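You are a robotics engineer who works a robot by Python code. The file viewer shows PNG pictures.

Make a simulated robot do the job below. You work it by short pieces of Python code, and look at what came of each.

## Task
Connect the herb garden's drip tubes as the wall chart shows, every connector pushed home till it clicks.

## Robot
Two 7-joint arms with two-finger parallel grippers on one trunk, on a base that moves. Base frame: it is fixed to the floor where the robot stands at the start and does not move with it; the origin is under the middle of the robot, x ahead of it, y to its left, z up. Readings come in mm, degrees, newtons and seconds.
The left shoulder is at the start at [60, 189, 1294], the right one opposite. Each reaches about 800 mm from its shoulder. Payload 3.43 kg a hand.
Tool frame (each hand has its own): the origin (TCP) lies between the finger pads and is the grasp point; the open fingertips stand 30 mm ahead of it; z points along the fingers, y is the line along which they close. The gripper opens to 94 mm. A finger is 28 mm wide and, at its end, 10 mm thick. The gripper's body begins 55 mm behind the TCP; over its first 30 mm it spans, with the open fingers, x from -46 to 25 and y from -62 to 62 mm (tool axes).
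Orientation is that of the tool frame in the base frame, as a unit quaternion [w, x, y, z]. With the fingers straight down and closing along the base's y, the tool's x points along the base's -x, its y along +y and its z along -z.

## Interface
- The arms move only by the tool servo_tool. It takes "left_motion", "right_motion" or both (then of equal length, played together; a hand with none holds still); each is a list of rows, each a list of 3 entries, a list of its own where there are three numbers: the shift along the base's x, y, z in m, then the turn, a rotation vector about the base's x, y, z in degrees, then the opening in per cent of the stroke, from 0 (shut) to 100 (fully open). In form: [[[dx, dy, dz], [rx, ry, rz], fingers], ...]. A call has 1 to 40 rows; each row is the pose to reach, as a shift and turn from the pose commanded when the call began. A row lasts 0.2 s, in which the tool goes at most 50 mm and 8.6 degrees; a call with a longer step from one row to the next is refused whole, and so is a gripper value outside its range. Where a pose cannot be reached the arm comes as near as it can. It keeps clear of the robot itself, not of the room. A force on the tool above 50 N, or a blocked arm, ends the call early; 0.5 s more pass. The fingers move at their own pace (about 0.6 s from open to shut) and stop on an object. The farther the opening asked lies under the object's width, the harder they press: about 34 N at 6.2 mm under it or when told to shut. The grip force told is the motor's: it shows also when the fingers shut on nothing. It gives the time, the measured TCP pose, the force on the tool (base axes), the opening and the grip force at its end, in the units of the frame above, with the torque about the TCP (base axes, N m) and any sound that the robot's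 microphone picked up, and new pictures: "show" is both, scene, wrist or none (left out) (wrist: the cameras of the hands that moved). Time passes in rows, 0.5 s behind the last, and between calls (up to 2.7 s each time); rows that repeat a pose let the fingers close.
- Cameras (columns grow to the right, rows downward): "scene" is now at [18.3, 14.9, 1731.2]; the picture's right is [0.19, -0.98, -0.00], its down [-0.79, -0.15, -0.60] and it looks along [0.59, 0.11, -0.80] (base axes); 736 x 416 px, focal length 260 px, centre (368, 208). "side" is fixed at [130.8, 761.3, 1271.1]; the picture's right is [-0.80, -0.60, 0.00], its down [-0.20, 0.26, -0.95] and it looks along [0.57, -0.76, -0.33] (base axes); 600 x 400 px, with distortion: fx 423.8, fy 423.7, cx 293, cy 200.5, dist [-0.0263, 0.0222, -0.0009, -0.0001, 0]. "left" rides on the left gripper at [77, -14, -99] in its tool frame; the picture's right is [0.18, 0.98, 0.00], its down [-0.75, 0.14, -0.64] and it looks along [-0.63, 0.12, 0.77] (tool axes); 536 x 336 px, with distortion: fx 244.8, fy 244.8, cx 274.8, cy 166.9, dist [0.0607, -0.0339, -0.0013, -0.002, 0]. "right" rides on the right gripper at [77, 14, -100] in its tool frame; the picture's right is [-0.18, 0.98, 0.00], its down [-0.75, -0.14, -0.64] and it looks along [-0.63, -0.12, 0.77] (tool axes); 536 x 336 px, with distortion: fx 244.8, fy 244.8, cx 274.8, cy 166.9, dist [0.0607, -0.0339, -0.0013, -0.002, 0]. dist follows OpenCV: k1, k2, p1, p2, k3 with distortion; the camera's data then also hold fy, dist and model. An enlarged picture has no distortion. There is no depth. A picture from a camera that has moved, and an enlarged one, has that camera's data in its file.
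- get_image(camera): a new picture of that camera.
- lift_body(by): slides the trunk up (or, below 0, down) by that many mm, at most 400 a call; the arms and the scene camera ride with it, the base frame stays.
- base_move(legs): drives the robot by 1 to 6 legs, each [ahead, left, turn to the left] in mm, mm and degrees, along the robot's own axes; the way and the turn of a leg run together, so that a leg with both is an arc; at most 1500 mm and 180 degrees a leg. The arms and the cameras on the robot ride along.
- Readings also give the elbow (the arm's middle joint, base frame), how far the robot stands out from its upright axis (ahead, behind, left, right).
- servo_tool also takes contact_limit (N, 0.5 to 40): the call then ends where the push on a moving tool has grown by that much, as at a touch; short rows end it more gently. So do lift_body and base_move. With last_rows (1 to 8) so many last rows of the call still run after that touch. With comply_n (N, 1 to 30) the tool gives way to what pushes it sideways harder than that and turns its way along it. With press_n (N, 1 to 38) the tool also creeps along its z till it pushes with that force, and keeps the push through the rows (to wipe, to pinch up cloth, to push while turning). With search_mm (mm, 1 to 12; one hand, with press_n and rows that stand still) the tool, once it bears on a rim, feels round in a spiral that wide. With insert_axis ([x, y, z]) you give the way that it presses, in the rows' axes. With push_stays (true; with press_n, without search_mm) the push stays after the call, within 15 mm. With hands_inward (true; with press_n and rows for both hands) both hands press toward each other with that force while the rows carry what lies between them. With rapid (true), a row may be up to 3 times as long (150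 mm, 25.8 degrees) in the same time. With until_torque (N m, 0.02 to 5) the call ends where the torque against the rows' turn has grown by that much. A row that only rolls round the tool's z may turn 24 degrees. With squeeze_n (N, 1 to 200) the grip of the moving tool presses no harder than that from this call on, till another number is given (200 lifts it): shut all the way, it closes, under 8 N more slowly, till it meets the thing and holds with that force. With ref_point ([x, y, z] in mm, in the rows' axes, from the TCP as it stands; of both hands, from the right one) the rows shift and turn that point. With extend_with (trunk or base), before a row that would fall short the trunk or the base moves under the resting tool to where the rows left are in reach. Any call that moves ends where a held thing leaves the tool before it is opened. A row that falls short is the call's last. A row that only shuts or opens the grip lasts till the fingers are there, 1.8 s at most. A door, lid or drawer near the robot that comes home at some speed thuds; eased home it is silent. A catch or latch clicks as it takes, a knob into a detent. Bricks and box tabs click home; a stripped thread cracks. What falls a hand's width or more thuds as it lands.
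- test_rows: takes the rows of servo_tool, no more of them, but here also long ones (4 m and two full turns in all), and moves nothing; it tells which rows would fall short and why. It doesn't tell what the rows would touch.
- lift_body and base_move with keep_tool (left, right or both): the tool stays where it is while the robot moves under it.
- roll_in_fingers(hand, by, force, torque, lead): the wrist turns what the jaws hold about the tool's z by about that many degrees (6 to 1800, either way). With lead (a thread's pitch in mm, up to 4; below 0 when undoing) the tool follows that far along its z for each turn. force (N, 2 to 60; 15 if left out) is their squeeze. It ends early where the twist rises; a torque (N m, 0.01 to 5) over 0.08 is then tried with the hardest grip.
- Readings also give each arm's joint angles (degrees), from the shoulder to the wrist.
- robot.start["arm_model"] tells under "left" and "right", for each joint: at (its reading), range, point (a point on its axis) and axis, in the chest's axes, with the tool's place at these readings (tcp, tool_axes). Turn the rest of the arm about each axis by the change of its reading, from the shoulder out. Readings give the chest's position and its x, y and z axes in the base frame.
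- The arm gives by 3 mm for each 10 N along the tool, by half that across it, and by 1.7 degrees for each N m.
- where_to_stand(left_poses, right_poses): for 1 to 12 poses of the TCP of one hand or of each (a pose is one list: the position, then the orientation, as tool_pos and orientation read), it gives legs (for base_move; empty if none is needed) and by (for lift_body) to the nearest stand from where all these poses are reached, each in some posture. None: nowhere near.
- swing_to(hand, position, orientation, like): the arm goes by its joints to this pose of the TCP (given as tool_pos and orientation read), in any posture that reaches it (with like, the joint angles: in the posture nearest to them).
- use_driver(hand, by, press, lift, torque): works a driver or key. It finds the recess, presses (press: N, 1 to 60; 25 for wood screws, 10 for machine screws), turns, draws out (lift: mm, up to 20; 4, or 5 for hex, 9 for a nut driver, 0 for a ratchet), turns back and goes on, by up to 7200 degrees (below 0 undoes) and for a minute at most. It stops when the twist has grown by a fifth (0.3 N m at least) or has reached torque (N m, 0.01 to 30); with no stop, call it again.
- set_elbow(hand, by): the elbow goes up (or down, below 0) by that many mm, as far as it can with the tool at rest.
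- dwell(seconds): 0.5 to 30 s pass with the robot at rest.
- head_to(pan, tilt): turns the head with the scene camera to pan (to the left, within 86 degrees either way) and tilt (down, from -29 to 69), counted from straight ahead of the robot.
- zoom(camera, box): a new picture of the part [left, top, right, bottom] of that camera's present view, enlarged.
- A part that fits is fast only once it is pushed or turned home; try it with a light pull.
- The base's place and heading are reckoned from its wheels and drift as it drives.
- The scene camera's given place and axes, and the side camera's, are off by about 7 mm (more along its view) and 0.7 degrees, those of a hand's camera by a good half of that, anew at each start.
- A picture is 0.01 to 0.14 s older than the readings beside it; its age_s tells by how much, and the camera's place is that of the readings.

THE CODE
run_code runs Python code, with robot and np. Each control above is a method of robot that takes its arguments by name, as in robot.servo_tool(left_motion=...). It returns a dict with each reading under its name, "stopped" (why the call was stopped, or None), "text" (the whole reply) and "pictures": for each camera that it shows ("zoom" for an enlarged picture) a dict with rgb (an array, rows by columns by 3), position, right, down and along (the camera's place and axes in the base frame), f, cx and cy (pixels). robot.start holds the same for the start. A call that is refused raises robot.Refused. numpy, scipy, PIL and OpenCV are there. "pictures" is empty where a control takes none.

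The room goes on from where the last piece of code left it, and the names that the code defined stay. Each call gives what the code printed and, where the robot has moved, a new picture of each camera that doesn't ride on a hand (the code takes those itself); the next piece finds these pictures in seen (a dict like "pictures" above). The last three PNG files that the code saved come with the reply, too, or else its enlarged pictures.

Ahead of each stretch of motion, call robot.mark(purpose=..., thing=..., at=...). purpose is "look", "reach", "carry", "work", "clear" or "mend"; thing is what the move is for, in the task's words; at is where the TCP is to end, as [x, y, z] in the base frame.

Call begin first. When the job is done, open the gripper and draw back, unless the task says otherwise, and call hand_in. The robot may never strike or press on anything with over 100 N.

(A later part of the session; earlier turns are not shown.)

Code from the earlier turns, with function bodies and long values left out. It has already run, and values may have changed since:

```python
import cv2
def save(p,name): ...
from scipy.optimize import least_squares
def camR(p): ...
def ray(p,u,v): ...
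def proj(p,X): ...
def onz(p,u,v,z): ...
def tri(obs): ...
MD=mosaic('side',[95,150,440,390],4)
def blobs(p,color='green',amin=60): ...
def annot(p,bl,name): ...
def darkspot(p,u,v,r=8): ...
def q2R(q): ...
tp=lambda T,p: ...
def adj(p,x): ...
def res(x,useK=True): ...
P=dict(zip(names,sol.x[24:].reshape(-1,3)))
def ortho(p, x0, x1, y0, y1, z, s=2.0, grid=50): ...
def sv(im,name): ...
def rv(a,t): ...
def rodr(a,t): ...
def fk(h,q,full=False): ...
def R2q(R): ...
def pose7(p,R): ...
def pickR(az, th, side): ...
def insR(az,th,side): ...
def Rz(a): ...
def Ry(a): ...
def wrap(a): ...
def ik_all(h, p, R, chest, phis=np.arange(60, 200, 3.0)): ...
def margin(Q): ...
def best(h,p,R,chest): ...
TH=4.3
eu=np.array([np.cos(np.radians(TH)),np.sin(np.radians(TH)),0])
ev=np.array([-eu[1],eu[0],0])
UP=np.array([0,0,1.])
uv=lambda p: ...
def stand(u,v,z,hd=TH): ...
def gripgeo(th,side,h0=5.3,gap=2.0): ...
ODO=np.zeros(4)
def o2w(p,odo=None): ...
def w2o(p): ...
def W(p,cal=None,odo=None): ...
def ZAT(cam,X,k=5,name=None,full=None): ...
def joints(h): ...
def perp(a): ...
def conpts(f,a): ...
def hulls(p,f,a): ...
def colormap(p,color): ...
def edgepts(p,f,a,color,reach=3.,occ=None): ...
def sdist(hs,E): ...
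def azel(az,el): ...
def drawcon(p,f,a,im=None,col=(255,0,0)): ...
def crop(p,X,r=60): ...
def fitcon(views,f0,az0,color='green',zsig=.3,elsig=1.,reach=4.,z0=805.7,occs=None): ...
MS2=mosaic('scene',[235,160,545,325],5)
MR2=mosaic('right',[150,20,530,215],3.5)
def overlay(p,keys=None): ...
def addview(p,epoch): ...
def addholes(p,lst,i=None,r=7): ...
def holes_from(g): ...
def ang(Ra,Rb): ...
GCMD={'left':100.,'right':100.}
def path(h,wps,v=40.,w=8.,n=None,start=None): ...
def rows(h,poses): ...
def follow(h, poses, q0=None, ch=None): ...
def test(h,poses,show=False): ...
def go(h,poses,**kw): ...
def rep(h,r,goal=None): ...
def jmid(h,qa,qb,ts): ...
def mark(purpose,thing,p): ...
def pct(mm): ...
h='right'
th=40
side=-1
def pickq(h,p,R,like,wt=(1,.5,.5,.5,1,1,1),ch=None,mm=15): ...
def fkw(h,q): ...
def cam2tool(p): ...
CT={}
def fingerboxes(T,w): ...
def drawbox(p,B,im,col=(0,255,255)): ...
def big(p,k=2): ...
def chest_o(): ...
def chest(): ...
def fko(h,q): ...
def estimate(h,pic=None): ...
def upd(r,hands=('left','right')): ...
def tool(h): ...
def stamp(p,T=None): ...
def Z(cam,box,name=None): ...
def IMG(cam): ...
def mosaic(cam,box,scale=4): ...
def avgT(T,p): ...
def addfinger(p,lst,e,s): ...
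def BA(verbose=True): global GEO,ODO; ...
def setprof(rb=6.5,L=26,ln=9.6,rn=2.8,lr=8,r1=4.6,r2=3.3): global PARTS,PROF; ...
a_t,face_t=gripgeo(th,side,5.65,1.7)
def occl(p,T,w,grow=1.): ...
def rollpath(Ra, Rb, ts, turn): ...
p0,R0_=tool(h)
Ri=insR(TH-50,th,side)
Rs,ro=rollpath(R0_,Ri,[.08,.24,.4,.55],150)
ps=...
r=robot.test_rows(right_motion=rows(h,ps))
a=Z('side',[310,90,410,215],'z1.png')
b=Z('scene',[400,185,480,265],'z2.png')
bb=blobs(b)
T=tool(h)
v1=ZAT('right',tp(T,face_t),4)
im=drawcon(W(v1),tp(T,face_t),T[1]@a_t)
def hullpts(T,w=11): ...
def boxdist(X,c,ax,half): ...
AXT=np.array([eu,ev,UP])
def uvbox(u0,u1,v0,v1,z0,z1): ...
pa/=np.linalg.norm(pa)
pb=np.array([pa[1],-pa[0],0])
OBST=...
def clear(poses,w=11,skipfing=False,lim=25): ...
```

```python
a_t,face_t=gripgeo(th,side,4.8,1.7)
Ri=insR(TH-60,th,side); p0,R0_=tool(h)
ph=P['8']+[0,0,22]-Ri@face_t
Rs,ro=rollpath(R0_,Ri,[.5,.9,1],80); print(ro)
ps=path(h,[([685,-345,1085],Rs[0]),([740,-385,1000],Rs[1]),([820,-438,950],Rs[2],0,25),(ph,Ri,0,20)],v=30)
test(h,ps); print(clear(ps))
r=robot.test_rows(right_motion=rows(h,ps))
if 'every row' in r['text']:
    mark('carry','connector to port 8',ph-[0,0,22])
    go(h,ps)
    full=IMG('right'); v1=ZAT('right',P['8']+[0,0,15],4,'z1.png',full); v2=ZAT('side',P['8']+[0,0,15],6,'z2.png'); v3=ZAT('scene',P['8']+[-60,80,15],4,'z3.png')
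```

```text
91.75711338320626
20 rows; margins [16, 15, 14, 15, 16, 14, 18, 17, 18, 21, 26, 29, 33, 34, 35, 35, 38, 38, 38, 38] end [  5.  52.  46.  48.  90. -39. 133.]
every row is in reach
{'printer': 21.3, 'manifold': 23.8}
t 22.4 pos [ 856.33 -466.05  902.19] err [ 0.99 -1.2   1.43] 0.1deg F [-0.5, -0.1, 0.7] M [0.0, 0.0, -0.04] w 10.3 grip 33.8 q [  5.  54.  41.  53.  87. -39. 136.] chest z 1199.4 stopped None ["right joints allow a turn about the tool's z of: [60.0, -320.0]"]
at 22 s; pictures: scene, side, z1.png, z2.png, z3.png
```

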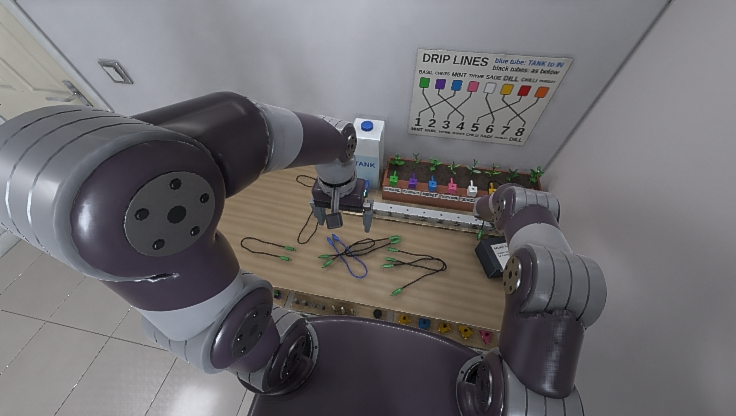

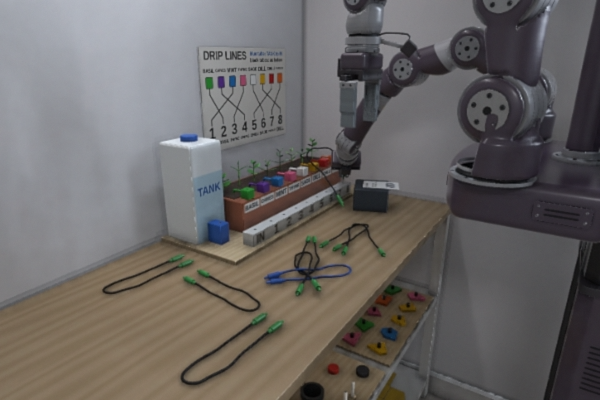

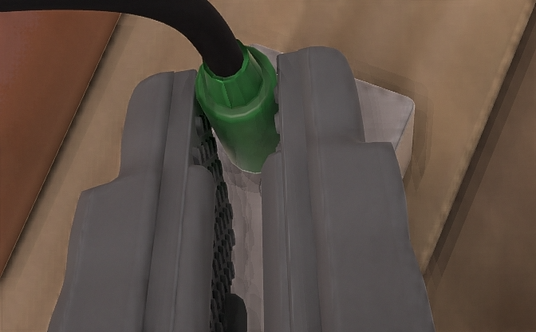

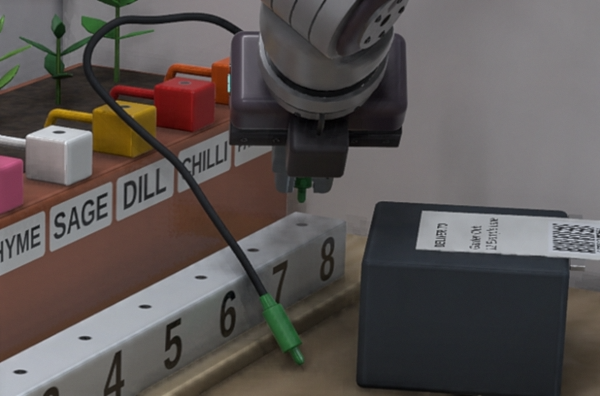

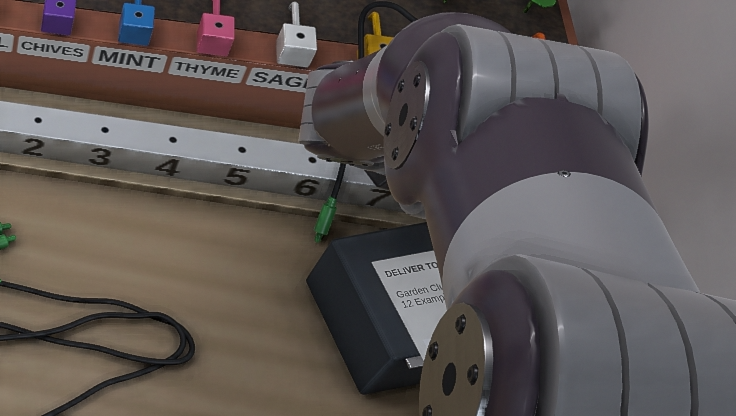

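```python
T=tool(h)
def fithand(views,T,w,a0,f0,color='green',sig=(1.5,2.,4.),useocc=True):
    # connector in the tool frame: shift along its axis, shift across (in the pads' plane), turn about tool y
    n0=np.cross([0,1.,0],a0); nv=len(views); x=np.zeros(3+2*nv)
    def g(x):
        a=Ry(x[2])@a0; grip=f0-20*a0+x[0]*a0+x[1]*n0; return grip+20*a,a
    occs=[occl(p,T,w,.8) if (useocc and p['cam'] in CT) else None for p in views]
    for rc in(3,2,1.2):
        ft,at=g(x); Es=[]
        for p,o in zip(views,occs):
            E,px=edgepts(p,tp(T,ft),T[1]@at,color,rc,o)
            if len(E):
                rear=proj(p,tp(T,ft-34*at)); E=E[np.linalg.norm(E-rear,axis=1)>3.6*px]
            Es.append((E,px))
        def r(x):
            ft,at=g(x); out=[x[:3]/sig*.5]
            for i,(p,(E,px)) in enumerate(zip(views,Es)):
                out.append(x[3+2*i:5+2*i]*.5/(.25 if p['cam'] in CT else 1.))
                if len(E): out.append(sdist(hulls(p,tp(T,ft),T[1]@at),E+x[3+2*i:5+2*i]*px)/px*.5)
            return np.concatenate(out)
        x0=x.copy(); s=least_squares(lambda d:r(x0+d-100),np.full(len(x),100.),diff_step=5e-4,loss='cauchy',f_scale=.3,max_nfev=20); x=x0+s.x-100
    ft,at=g(x); print('in hand: along %.1f across %.1f turn %.1f'%tuple(x[:3]),'view shifts',x[3:],'n',[len(E) for E,_ in Es],'err %.2f'%np.median(np.abs(s.fun)))
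    return at,ft,x
at,ft,x=fithand([W(v1)],T,10.3,a_t,face_t)
tip=tp(T,ft+10.2*at); print('tip-hole',tip-P['8'],'axis',T[1]@at)
im=drawcon(W(v1),tp(T,ft),T[1]@at); cv2.drawMarker(im,tuple(np.round(proj(W(v1),P['8'])).astype(int)),(255,255,0),0,9)
b2=big(crop(W(v2),P['8']+[0,0,10],50),6); im2=drawcon(b2,tp(T,ft),T[1]@at); cv2.drawMarker(im2,tuple(np.round(proj(b2,P['8'])).astype(int)),(255,255,0),0,9)
sv(im,'z1.png'); sv(im2,'z2.png'); sv(overlay(big(full)),'z3.png')
```

```text
in hand: along 0.1 across 1.0 turn 5.6 view shifts [-0.07  0.02] n [74] err 0.12
tip-hole [ 3.25 -4.38 13.23] axis [ 0.06 -0.08 -1.  ]
at 22 s; pictures: z1.png, z2.png, z3.png
```

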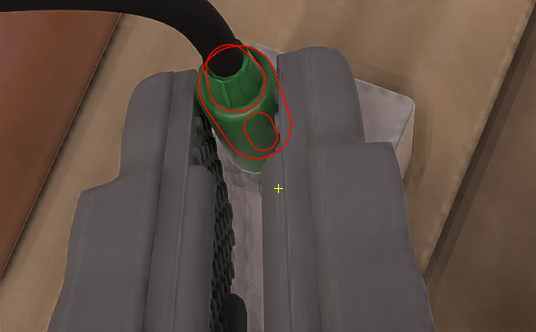

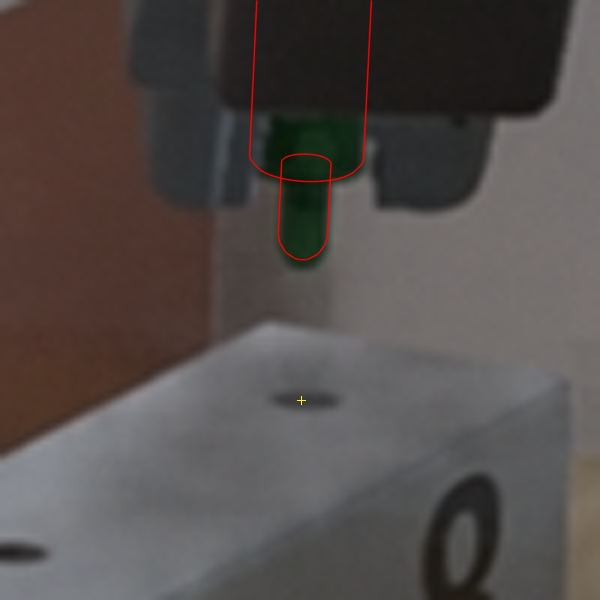

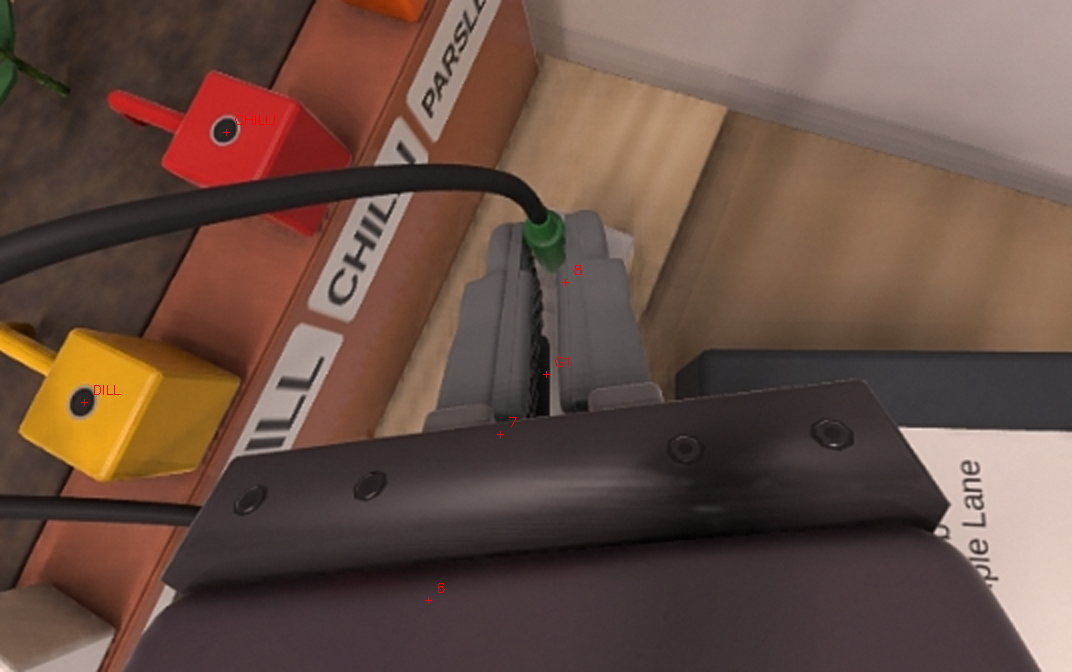

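```python
THR=[.42]
def edgepts(p,f,a,color,reach=3.,occ=None):
    cm=colormap(p,color); hs=hulls(p,f,a); m=np.zeros(cm.shape,np.uint8)
    for hh in hs: cv2.fillConvexPoly(m,np.round(hh).astype(np.int32),1)
    px=p['f']/((f-p['position'])@p['along'])
    if m.sum()<10: return np.zeros((0,2)),px
    th=max(.025,THR[0]*np.percentile(cm[m>0],75)) if px<4.5 else (.035 if color=='green' else .07)
    md=cv2.dilate(m,cv2.getStructuringElement(cv2.MORPH_ELLIPSE,(2*int(reach*px)+1,)*2))
    b=cv2.resize(cm,None,fx=2,fy=2,interpolation=cv2.INTER_LINEAR)>th
    cs,_=cv2.findContours(b.astype(np.uint8),cv2.RETR_EXTERNAL,cv2.CHAIN_APPROX_NONE)
    cs=[c[:,0] for c in cs if len(c)>30]
    if not cs: return np.zeros((0,2)),px
    E=(np.concatenate(cs)+.5)/2-.5; I=np.round(E).astype(int).clip(0,[cm.shape[1]-1,cm.shape[0]-1])
    keep=(md[I[:,1],I[:,0]]>0)&(I[:,0]>1)&(I[:,1]>1)&(I[:,0]<cm.shape[1]-2)&(I[:,1]<cm.shape[0]-2)
    if occ is not None: keep&=occ[I[:,1],I[:,0]]==0
    E=E[keep]
    if len(E)>120: E=E[np.linspace(0,len(E)-1,120).astype(int)]
    return E,px
def occl(p,T,w,grow=1.):
    m=np.zeros(p['rgb'].shape[:2],np.uint8); cs=np.sign((T[1].T@(p['position']-T[0]))[1])
    Bs=fingerboxes(T,w)
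    for B in (Bs[:2] if cs>0 else Bs[2:]): cv2.fillConvexPoly(m,np.round(cv2.convexHull(proj(p,B).astype(np.float32))).astype(np.int32),1)
    px=p['f']/((T[0]-p['position'])@p['along']); k=int(grow*px)*2+1
    return cv2.dilate(m,np.ones((k,k),np.uint8))
v1=ZAT('right',tp(T,face_t-12*a_t),6)
at,ft,x=fithand([W(v1)],T,10.3,a_t,face_t)
tip=tp(T,ft+10.2*at); print('tip-hole',tip-P['8'],'axis',T[1]@at)
im=drawcon(W(v1),tp(T,ft),T[1]@at); E,_=edgepts(W(v1),tp(T,ft),T[1]@at,'green',2,occl(W(v1),T,10.3,.8))
for u,w in E: cv2.circle(im,(int(round(u)),int(round(w))),1,(255,255,0),-1)
sv(np.hstack([im,v1['rgb']]),'z1.png')
```

```text
in hand: along -4.3 across -1.0 turn 2.3 view shifts [-0.01 -0.  ] n [92] err 0.22
tip-hole [ 1.16 -1.33 17.5 ] axis [ 0.02 -0.03 -1.  ]
at 22 s; pictures: z1.png
```

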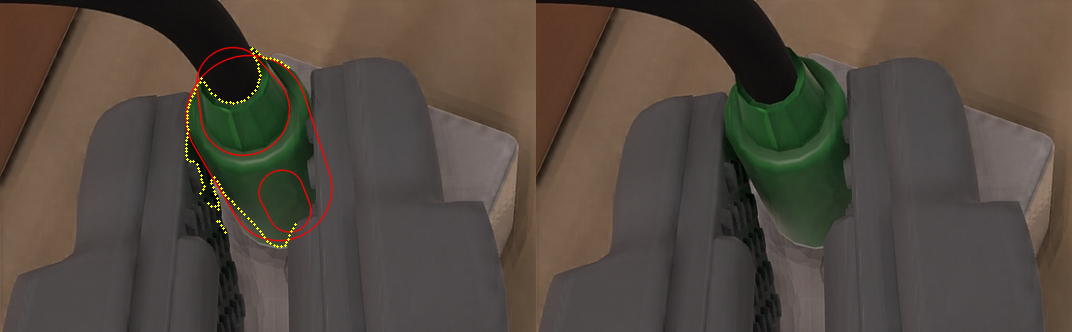

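```python
from scipy.ndimage import map_coordinates
def rims(T,ft,at,cam):
    a=T[1]@at; f=tp(T,ft); e1=cam-f; e1-=a*(e1@a); e1/=np.linalg.norm(e1); e2=np.cross(a,e1)
    arc=lambda s,r,t0,t1,n:f+a*s+r*(np.cos(np.radians(np.linspace(t0,t1,n)))[:,None]*e1+np.sin(np.radians(np.linspace(t0,t1,n)))[:,None]*e2)
    return [arc(-.2,5.55,-50,50,25),arc(-25.6,5.55,-70,70,25),arc(-25.6,5.55,110,250,25),arc(-34,2.9,-70,70,15)]
def handg(a0,f0,x):
    n0=np.cross([0,1.,0],a0); a=Ry(x[2])@a0; return f0-20*a0+x[0]*a0+x[1]*n0+20*a,a
def rimscore(p,T,a0,f0,along=0,show=None):
    g=cv2.GaussianBlur(p['rgb'].astype(np.float32),(0,0),1.2); gx=cv2.Sobel(g,-1,1,0); gy=cv2.Sobel(g,-1,0,1); best=[]
    for ac in np.arange(-2.5,2.6,.2):
        for tu in np.arange(-9,9.1,.6):
            ft,at=handg(a0,f0,[along,ac,tu]); s=0
            for A in rims(T,ft,at,p['position']):
                u=proj(p,A); t=np.gradient(u,axis=0); t/=np.linalg.norm(t,axis=1)[:,None]; I=np.round(u).astype(int).clip(0,[g.shape[1]-1,g.shape[0]-1])
                d=np.linalg.norm(gx[I[:,1],I[:,0]]*t[:,1:2]-gy[I[:,1],I[:,0]]*t[:,0:1],axis=1); s+=np.minimum(d,70).mean()
            best.append((s,ac,tu))
    best.sort(reverse=True); print('rim fit',np.array(best[:3]).round(1).tolist()); ft,at=handg(a0,f0,[along,*best[0][1:]])
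    im=p['rgb'].copy()
    for A in rims(T,ft,at,p['position']): cv2.polylines(im,[np.round(proj(p,A)*8).astype(np.int32)],False,(255,0,0),1,cv2.LINE_AA,3)
    return at,ft,im
ims=[]
for al in(-1.5,0,1.5):
    at,ft,im=rimscore(W(v1),T,a_t,face_t,al); ims.append(im[:,100:420]); tip=tp(T,ft+10.2*at)
    print(al,'tip-hole',tip-P['8'],'axis',T[1]@at,'side px tip',proj(b2,tip),'hole',proj(b2,P['8']))
sv(np.hstack(ims),'z1.png')
```

```text
rim fit [[178.2, 0.3, -0.6], [175.2, 0.3, -1.2], [174.8, 0.1, -1.8]]
-1.5 tip-hole [ 1.01 -1.12 14.71] axis [-0.01  0.01 -1.  ] side px tip [304.14 254.23] hole [301.45 399.87]
rim fit [[170.7, 0.7, -1.2], [164.5, 0.5, -1.8], [154.1, 0.5, -2.4]]
0 tip-hole [ 1.06 -1.19 13.21] axis [-0.01  0.02 -1.  ] side px tip [303.5  268.42] hole [301.45 399.87]
rim fit [[159.5, 1.3, -1.2], [158.2, 1.1, -1.8], [157.3, 1.1, -2.4]]
1.5 tip-hole [ 1.4  -1.68 11.71] axis [-0.01  0.02 -1.  ] side px tip [302.57 281.21] hole [301.45 399.87]
at 22 s; pictures: z1.png
```

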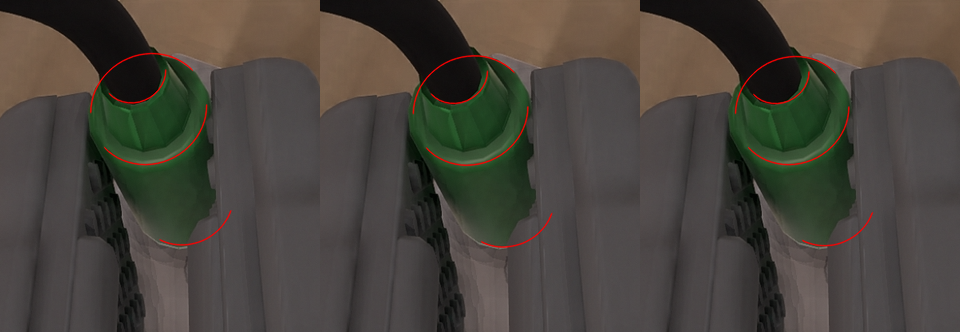

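```python
at,ft=handg(a_t,face_t,[0,.7,-1.2])[::-1]
T=tool(h); tip=tp(T,ft+10.2*at); d=P['8']-tip; pz=T[0]+d   # tip level with the socket's top
mark('work','push connector into port 8',pz-[0,0,10])
ps=[(pz+[0,0,dz],T[1],0) for dz in(9,5,2.5,1,-.5,-2,-3.5,-5,-6.5,-8,-9,-10)]
r=go(h,ps,contact_limit=6)
print('depth',pz[2]-tool(h)[0][2])
v2=ZAT('side',P['8']+[0,0,15],6); sv(big(crop(W(v2),P['8']+[0,0,10],50),6)['rgb'],'z1.png')
```

```text
t 25.2 pos [ 854.65 -464.89  884.37] err [-0.61 -0.03  5.39] 0.4deg F [1.0, 0.8, 1.1] M [0.0, 0.0, 0.03] w 10.3 grip 33.9 q [  4.  58.  41.  50.  86. -40. 138.] chest z 1199.3 stopped stopped in row 11 (right hand): the force on the tool changed by as much as was asked; the commanded pose now lies on the row's line, as far along as the tool got ["right joints allow a turn about the tool's z of: [60.0, -320.0]", "stopped in row 11 (right hand): the force on the tool changed by as much as was asked; the commanded pose now lies on the row's line, as far along as the tool got"]
depth 4.606022182950937
at 25 s; pictures: scene, side, z1.png
```

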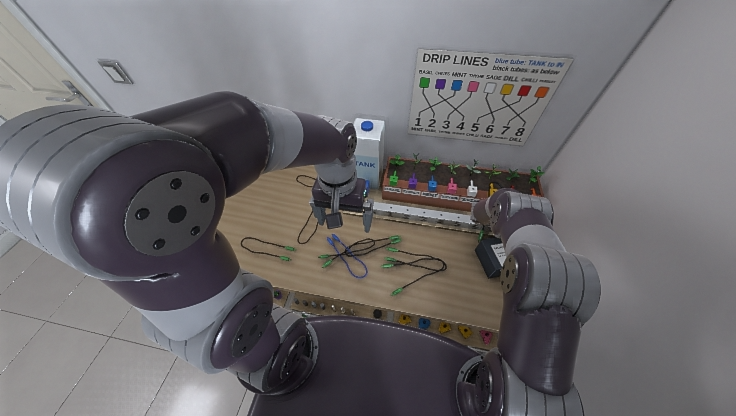

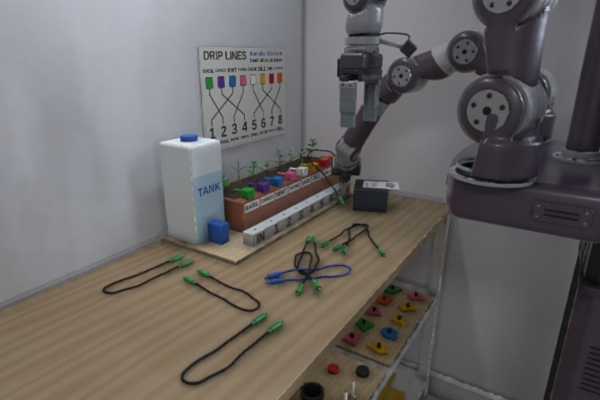

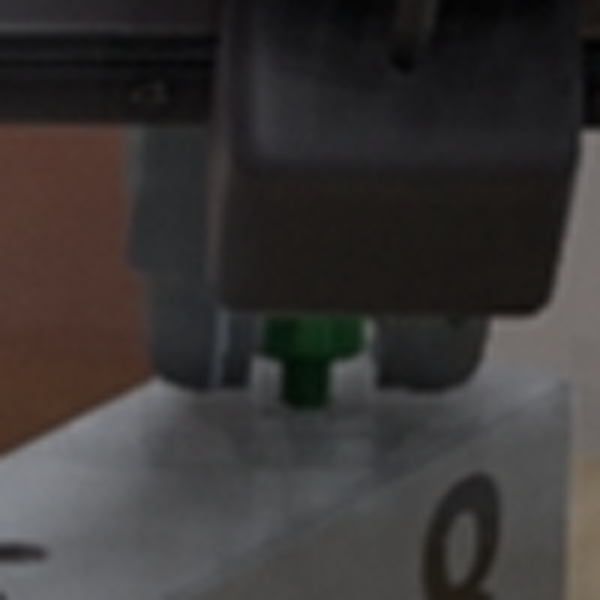

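```python
T=tool(h)
ps=[(T[0]-[0,0,dz],T[1],0) for dz in(1.5,3,4.5,6,7,8,9,9,9)]
r=go(h,ps,contact_limit=25)
print('depth',pz[2]-tool(h)[0][2])
v2=ZAT('side',P['8']+[0,0,15],6); sv(big(crop(W(v2),P['8']+[0,0,10],50),6)['rgb'],'z1.png')
v1=ZAT('right',tp(tool(h),face_t-12*a_t),6,'z2.png')
```

```text
t 27.2 pos [ 855.38 -464.59  879.59] err [0.73 0.3  4.21] 0.5deg F [-2.6, -0.6, 9.8] M [-0.2, -0.07, -0.06] w 10.3 grip 33.7 q [  4.  59.  40.  49.  86. -40. 138.] chest z 1199.3 stopped None ["right joints allow a turn about the tool's z of: [60.0, -320.0]", 'heard: snap']
depth 9.394589408178376
at 27 s; pictures: scene, side, z1.png, z2.png
```

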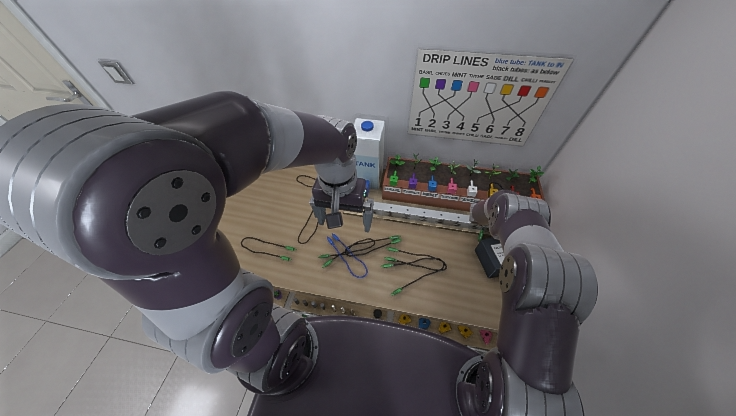

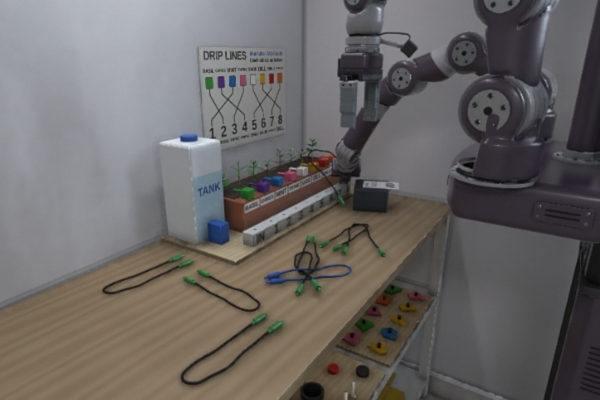

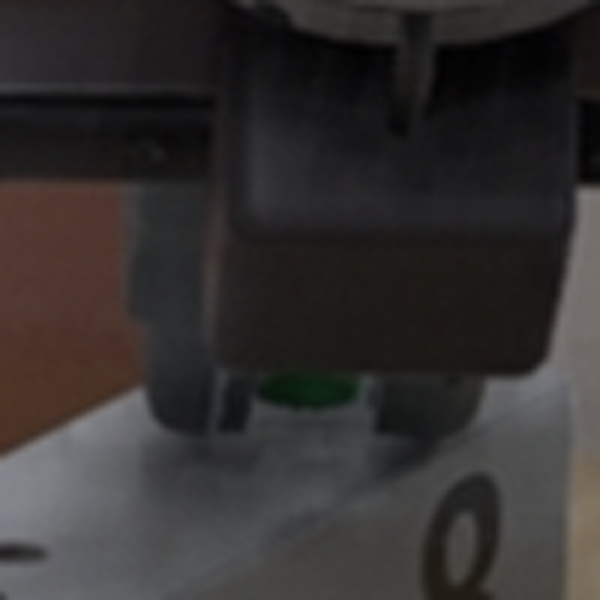

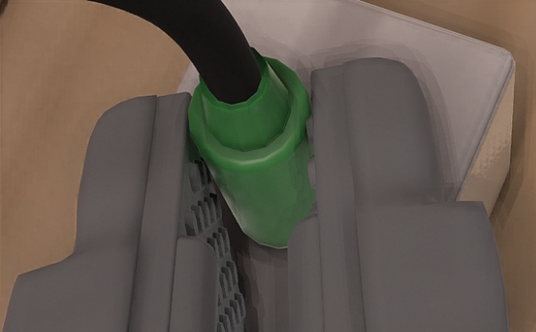

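```python
def rel(h,lst,**kw):
    Ro=Rz(ODO[3]).T
    r=upd(robot.servo_tool(**{h+'_motion':[[(Ro@np.array(d,float)/1000).tolist(),[0,0,0],float(g)] for d,g in lst]},**kw)); GCMD[h]=float(lst[-1][1]); rep(h,r); return r
mark('work','light pull on connector in port 8',tool(h)[0]+[0,0,1])
r=rel(h,[([0,0,3],0),([0,0,5.2],0),([0,0,5.2],0),([0,0,5.2],0)])
print('depth',pz[2]-tool(h)[0][2]); print(r['text'])
v2=ZAT('side',P['8']+[0,0,15],6); sv(big(crop(W(v2),P['8']+[0,0,10],50),6)['rgb'],'z1.png')
_=Z('side',[290,140,390,225],'z2.png'); _=Z('scene',[430,180,552,270],'z3.png')
```

```text
t 28.2 pos [ 854.62 -464.91  879.63]  F [1.2, 1.4, -2.7] M [0.13, 0.05, -0.02] w 10.3 grip 34.6 q [  5.  58.  41.  50.  86. -39. 138.] chest z 1199.4 stopped None ["right joints allow a turn about the tool's z of: [60.0, -320.0]"]
depth 9.34996426704879
clock: 28.2
left_tool_pos: [546.0, 8.6, 1175.4]
left_orientation: [-0.001, -0.039, 0.999, 0.0]
left_ft_force: [0.3, 0.0, -0.2]
left_mean force: [0.05, 0.24, -0.43]
left_moment: [0.04, -0.04, 0.02]
left_width: 93.9
left_finger_force: 0.1
left_joint angles: [-12.4, 1.3, -3.0, 129.1, 0.0, 52.6, 12.4]
left_elbow: [308.2, 44.6, 1518.0]
right_tool_pos: [851.9, -460.9, 879.4]
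right_orientation: [0.198, 0.803, -0.422, 0.373]
right_ft_force: [1.2, 1.4, -2.7]
right_mean force: [0.36, 0.57, -1.27]
right_moment: [0.13, 0.05, -0.02]
right_width: 10.3
right_finger_force: 34.6
right_joint angles: [4.6, 58.1, 40.7, 50.1, 86.2, -39.2, 137.7]
right_elbow: [592.3, -331.5, 1225.0]
right joints allow a turn about the tool's z of: [60.0, -320.0]
trunk travel left (down, up): [-772.0, 218.0]
robot x, y, heading: [232.3, -148.2, 4.4]
stands out: [624.0, 259.0, 267.0, 397.0]
chest position: [233.4, -144.9, 1199.4]
chest axes: [[0.997, 0.0779, -0.0019], [-0.0779, 0.997, 0.0003], [0.002, -0.0002, 1.0]]
head pan, tilt: [11.0, 53.3]
at 28 s; pictures: scene, side, z1.png, z2.png, z3.png
```

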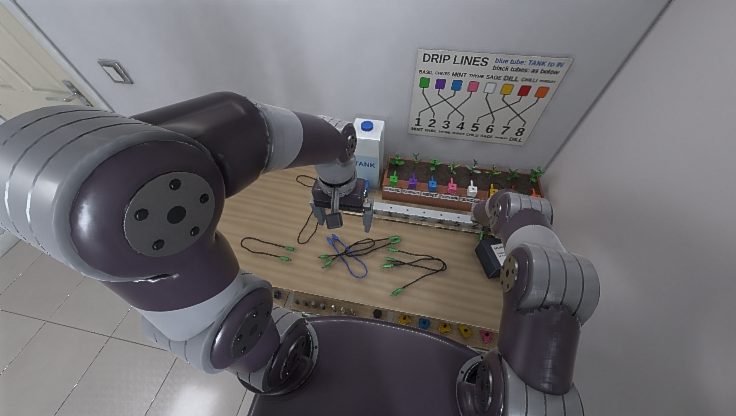

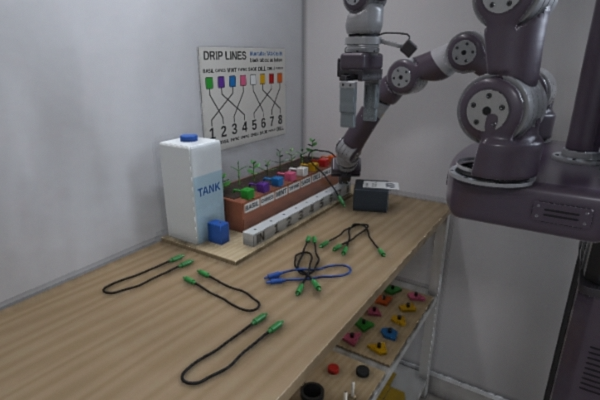

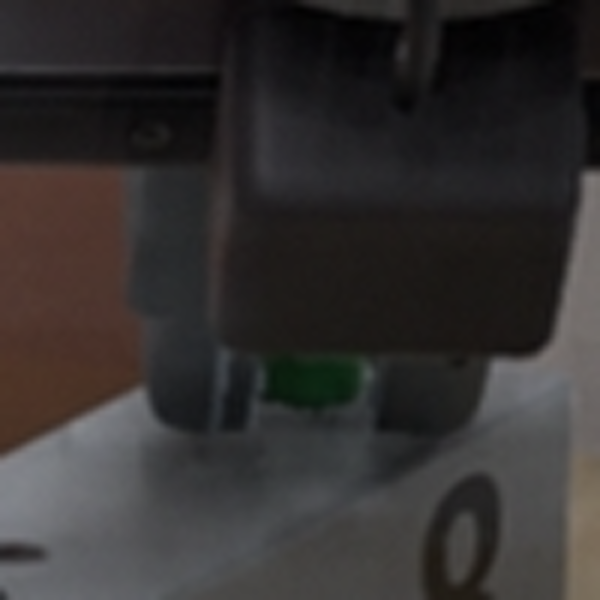

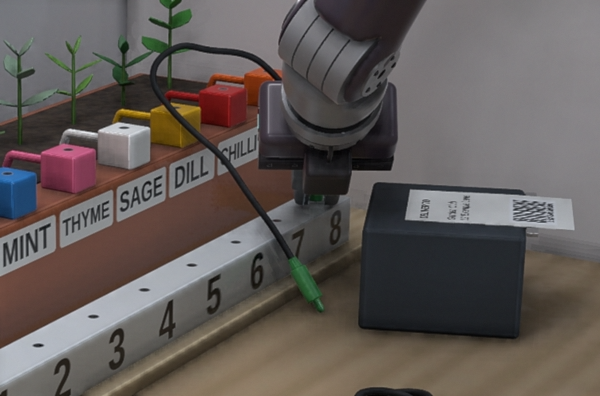

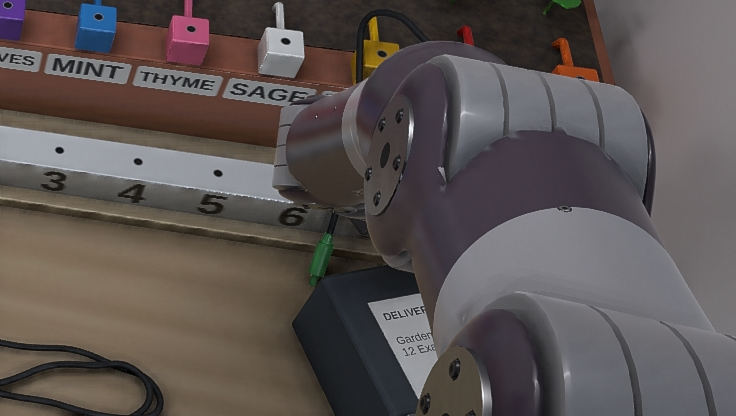

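```python
mark('clear','connector in port 8',[725,-335,965])
r=rel(h,[([0,0,-.5],pct(24)),([0,0,-.5],pct(24))])
p0,R0_=tool(h); R1_=insR(TH-40,42,-1)
ps=path(h,[(p0-R0_[:,2]*22+[-3,0,3],R0_,pct(24),22),([785,-425,945],R0_),([725,-335,965],R1_,pct(28))],v=32)
print(clear(ps,24)); go(h,ps)
a=Z('side',[290,140,390,225],'z1.png'); b=ZAT('left',[800,-370,860],3,'z2.png'); full=IMG('right'); save(big(full),'z3.png')
```

```text
t 29.7 pos [ 854.33 -463.99  879.92]  F [-0.2, -0.2, -0.2] M [0.03, 0.04, -0.01] w 24.7 grip 0.1 q [  4.  58.  41.  50.  86. -39. 138.] chest z 1199.5 stopped None ["right joints allow a turn about the tool's z of: [60.0, -320.0]"]
{'printer': 6.5, 'manifold': 8.6}
t 32.0 pos [ 724.08 -334.82  965.33] err [-0.92  0.18  0.33] 0.4deg F [0.0, -0.8, 0.5] M [-0.03, -0.01, 0.03] w 27.9 grip 0.0 q [-12.  11.  68.  84.  68. -40. 159.] chest z 1198.7 stopped None ["right joints allow a turn about the tool's z of: [30.0, -350.0]"]
at 32 s; pictures: scene, side, z1.png, z2.png, z3.png
```

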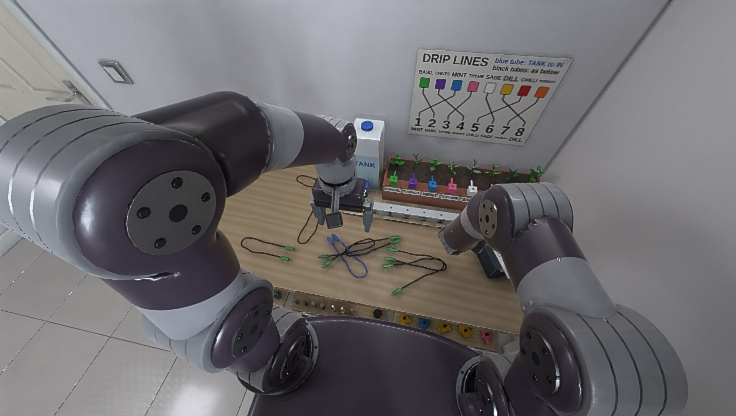

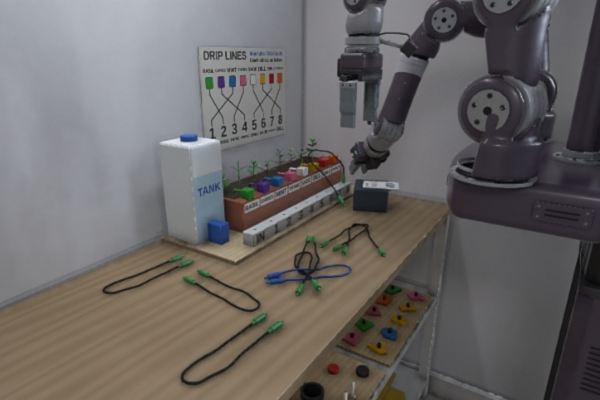

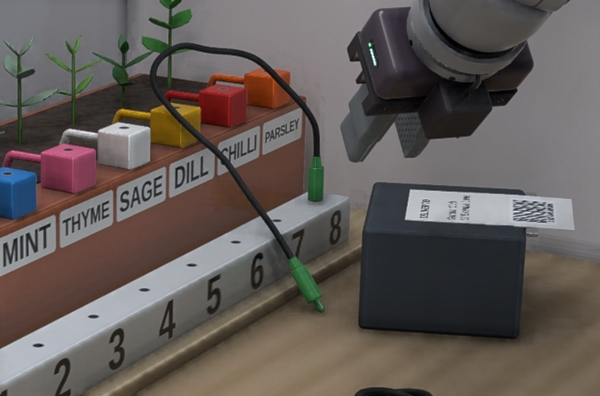

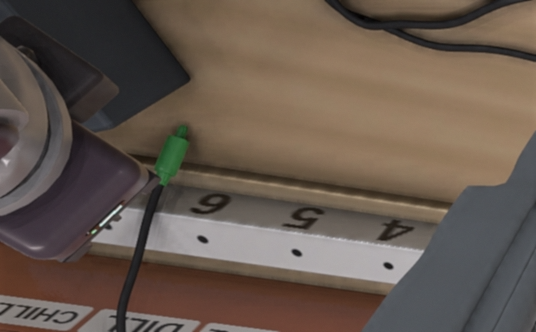

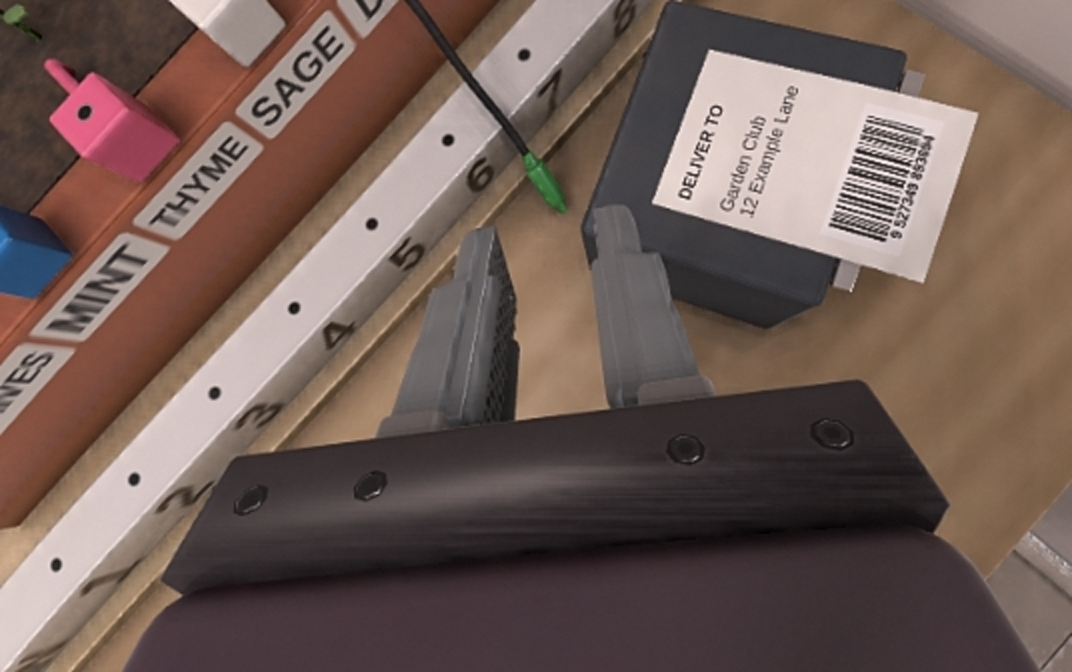

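```python
def fit3(views,tipuv,rearuv,color='green',occs=None):
    t,e1=tri([(v,*u) for v,u in zip(views,tipuv) if u]); r_,e2=tri([(v,*u) for v,u in zip(views,rearuv) if u]); a=(t-r_)/np.linalg.norm(t-r_)
    print('len',np.linalg.norm(t-r_),e1,e2); return (t+r_)/2+a*12,a
def refine(views,f0,a0,color='green',z0=None,zsig=.3,flat_=False,occs=None,reach=3):
    e1,e2=perp(a0); n=len(views); x=np.zeros(5+3*n)
    def g(x):
        a=a0+e1*np.radians(x[3])+e2*np.radians(x[4]); a=a/np.linalg.norm(a); return f0-13*a0+x[:3]+13*a,a
    for it,rc in enumerate((reach,2,1.3)):
        f,a=g(x); Es=[]
        for i,p in enumerate(views):
            E,px=edgepts(p,f,a,color,rc,None if occs is None else occs[i])
            if len(E) and px>3.5 and a@(f-p['position'])>0: E=E[np.linalg.norm(E-proj(p,f-34*a),axis=1)>3.4*px]
            Es.append((E,px))
        def r(x):
            f,a=g(x); out=[x[:5]*.01]
            if z0 is not None: out.append([((f-13*a)[2]-z0)/zsig*.5])
            if flat_: out.append([np.degrees(a[2])*.5])
            for i,(p,(E,px)) in enumerate(zip(views,Es)):
                sh=x[5+3*i:7+3*i]; out.append(sh*.5/(.5 if p['cam'] in CT and px>3.5 else 1.2)); out.append([x[7+3*i]*1.])
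                if len(E): out.append((sdist(hulls(p,f,a),E+sh*px)-x[7+3*i])/px*.6)
            return np.concatenate(out)
        x0=x.copy(); s=least_squares(lambda d:r(x0+d-100),np.full(len(x),100.),diff_step=5e-4,loss='soft_l1',f_scale=.3,max_nfev=15); x=x0+s.x-100
    f,a=g(x); print('face',f,'axis',a,'az %.1f el %.1f'%(np.degrees(np.arctan2(a[1],a[0])),np.degrees(np.arcsin(a[2]))),'shifts',x[5:].reshape(-1,3)[:,:2].round(1).tolist(),'n',[len(E) for E,_ in Es],'err %.2f'%np.median(np.abs(s.fun)))
    ims=[]
    for i,p in enumerate(views):
        px=p['f']/((f-p['position'])@p['along']); q=crop(p,f-12*a,int(32*px)); q=big(q,max(1,int(round(150/(32*px))))); im=drawcon(q,f,a); o=np.zeros((340,340,3),np.uint8); o[:min(340,im.shape[0]),:min(340,im.shape[1])]=im[:340,:340]; ims.append(o)
    sv(np.hstack(ims),'fit.png'); return f,a
f,a_=fit3([W(a),W(b),W(full)],[(322,311),(183,125),(282,106)],[(292,258),(164,184),(264,77)])
vs=[W(ZAT('side',f,6)),W(ZAT('left',f,6)),W(ZAT('right',f,6))]
f,a_=refine(vs,f,a_); print(uv(f),f+10.2*a_)
```

```text
len 43.226068056554965 [0.1, 0.3, 0.4] [1.0, 2.0, 1.2]
face [ 809.76 -389.04  807.95] axis [-0.64  0.04 -0.77] az 176.1 el -50.4 shifts [[-0.3, 0.0], [-0.3, 0.2], [0.0, 0.0]] n [120, 120, 109] err 0.06
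[ 778.32 -448.66  807.95] [ 803.27 -388.6   800.09]
at 32 s; pictures: fit.png
```

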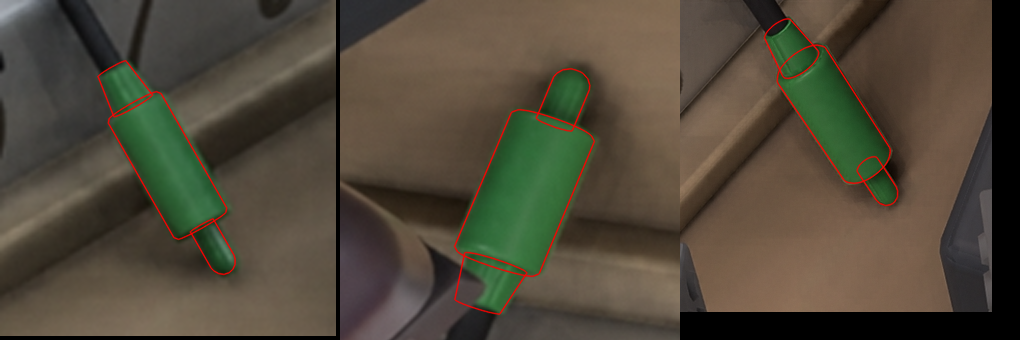

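```python
wf=W(full)
print([onz(wf,u/2,v/2,871) for u,v in((662,3),(907,52),(826,305),(584,235))],[onz(wf,u/2,v/2,875) for u,v in((978,112),(922,283))])
print('board',uv(onz(wf,300/2,418/2,811)),'manifold',uv(onz(wf,200/2,452/2,847)),uv(onz(wf,150/2,425/2,847)),uv(onz(wf,322/2,322/2,847)),uv(onz(wf,267/2,293/2,847)))
def boxpts(x,y,z,st=7.):
    gs=[np.linspace(a,b,max(2,int(np.ceil(abs(b-a)/st))+1)) for a,b in(x,y,z)]; G=np.stack(np.meshgrid(*[np.arange(len(g)) for g in gs],indexing='ij'),-1).reshape(-1,3)
    e=sum(((G[:,i]==0)|(G[:,i]==len(gs[i])-1)).astype(int) for i in range(3)); G=G[e>=1]
    return np.stack([gs[i][G[:,i]] for i in range(3)],1)
def handmodel(h,w):
    tips=np.vstack([boxpts((-14,14),(s*w/2,s*(w/2+10)),(0,30),5) for s in(1,-1)])
    fing=np.vstack([boxpts((-16,16),(s*w/2,s*(w/2+17)),(-55,0),9) for s in(1,-1)])
    body=np.vstack([boxpts((-27,26),(-56,56),(-105,-55),14),boxpts((-47,-27),(-19,19),(-105,-58),12),[[r*np.cos(t),r*np.sin(t),z] for t in np.linspace(0,6.28,13)[:-1] for r,z in((44,-120),(44,-140),(48,-170),(55,-205),(45,-240))]])
    Rt,pt=CT[h]; cam=pt+boxpts((-22,22),(-22,22),(-25,3),15)@Rt.T
    return tips,np.vstack([fing,body,cam])
HM={}
def hm(h,w):
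    k=(h,round(w))
    if k not in HM: HM[k]=handmodel(h,w)
    return HM[k]
def clear(h,poses,w=11,lim=20):
    out={}
    for ps in poses:
        for nm,X in zip(('tip','body'),hm(h,w)):
            X=ps[0]+X@ps[1].T
            for k,o in OBST.items(): out[nm+'/'+k]=min(out.get(nm+'/'+k,1e9),boxdist(X,*o).min())
    return {k:round(float(v),1) for k,v in out.items() if v<lim}
def graspR(a,th,side,rho):
    # rho=0: the hand comes from above (in the connector's vertical plane)
    n=UP-a*(UP@a); n/=np.linalg.norm(n); n=rv(a,rho)@n; t=np.radians(th)
    z=np.sin(t)*a-np.cos(t)*n; x=side*(np.cos(t)*a+np.sin(t)*n); return np.array([x,np.cross(z,x),z]).T
def chord(th,h0,gap):
    t=np.radians(th); return min(h0/max(np.tan(t),1e-3),28*np.cos(t)+gap)-max(28*np.cos(t)+gap-26,-h0*np.tan(t))
```

```text
[array([ 818.16, -477.99,  871.  ]), array([ 720.46, -528.01,  871.  ]), array([ 666.94, -423.31,  871.  ]), array([ 762.87, -373.9 ,  871.  ])] [array([ 681.71, -522.02,  875.  ]), array([ 648.48, -453.42,  875.  ])]
board [ 804.64 -247.08  811.  ] manifold [ 815.89 -214.39  847.  ] [ 848.35 -203.68  847.  ] [ 815.35 -308.12  847.  ] [ 850.99 -298.24  847.  ]
at 32 s; pictures: none, as the robot has not moved
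```

```python
OBST['manifold']=uvbox(815,851,-584,-12,790,847); OBST['board']=uvbox(804,1070,-670,70,790,811); OBST['table']=uvbox(476,1080,-665,900,700,799.7)
OBST['printer']=(np.array([742,-451,835.]),np.array([pa,pb,UP]),np.array([55,59,36.]))
ch=chest(); q0=joints(h)
for side in(-1,):
  for th in(0,10,20,30,40):
    for rho in(-90,-75,-60,-45,-30,-15,0,15,30,45,60,75,90):
      for h0 in(8,):
        R=graspR(a_,th,side,rho); at_,fc=gripgeo(th,side,h0,2.); p=f-R@fc
        cl=clear(h,[(p,R)],24,10)
        if min(list(cl.values())+[9])<1: continue
        q=pickq(h,p,R,q0); print(side,th,rho,'z',R[:,2],'chord %.0f'%chord(th,h0,2),cl,None if q is None else (q.round(),int(margin(q))))
```

```text
-1 20 30 z [ 0.38 -0.5  -0.78] chord 20 {'tip/manifold': 3.0, 'tip/board': 2.3, 'tip/table': 3.6, 'body/printer': 2.0, 'body/manifold': 8.0} (array([ -3.,  65.,  20.,  75.,  87., -33., 117.]), 46)
-1 30 15 z [ 0.31 -0.25 -0.92] chord 14 {'tip/manifold': 7.2, 'tip/board': 6.9, 'tip/table': 9.9, 'body/printer': 1.1} (array([  4.,  67.,   6.,  86.,  99., -14.,  92.]), 32)
-1 30 30 z [ 0.23 -0.45 -0.86] chord 14 {'tip/manifold': 4.3, 'tip/board': 2.4, 'tip/table': 6.1, 'body/printer': 7.6, 'body/manifold': 4.9} (array([ -2.,  70.,  10.,  75., 114., -31.,  90.]), 35)
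-1 40 -30 z [ 0.13  0.38 -0.92] chord 12 {'tip/board': 3.6, 'tip/table': 8.3, 'body/printer': 1.1} (array([ 21.,  79.,  -4.,  70.,  38.,  40., 115.]), 14)
-1 40 -15 z [ 0.17  0.19 -0.97] chord 12 {'tip/board': 7.3, 'body/printer': 1.1} (array([ 17.,  62.,  23.,  62.,  28.,  28., 137.]), 26)
-1 40 0 z [ 0.18 -0.01 -0.98] chord 12 {'body/printer': 2.8} (array([ 11.,  63.,  17.,  70.,   1.,  20., 176.]), -3)
-1 40 15 z [ 0.15 -0.21 -0.97] chord 12 {'tip/manifold': 8.9, 'tip/board': 6.0, 'body/printer': 6.1, 'body/manifold': 8.6} (array([  5.,  77., -10.,  85., 148., -23.,  43.]), 16)
-1 40 30 z [ 0.08 -0.39 -0.92] chord 12 {'tip/manifold': 6.1, 'tip/board': 2.5, 'tip/table': 8.3, 'body/manifold': 2.2} (array([  0.,  74.,   4.,  69., 140., -37.,  63.]), 24)
at 32 s; pictures: none, as the robot has not moved
```

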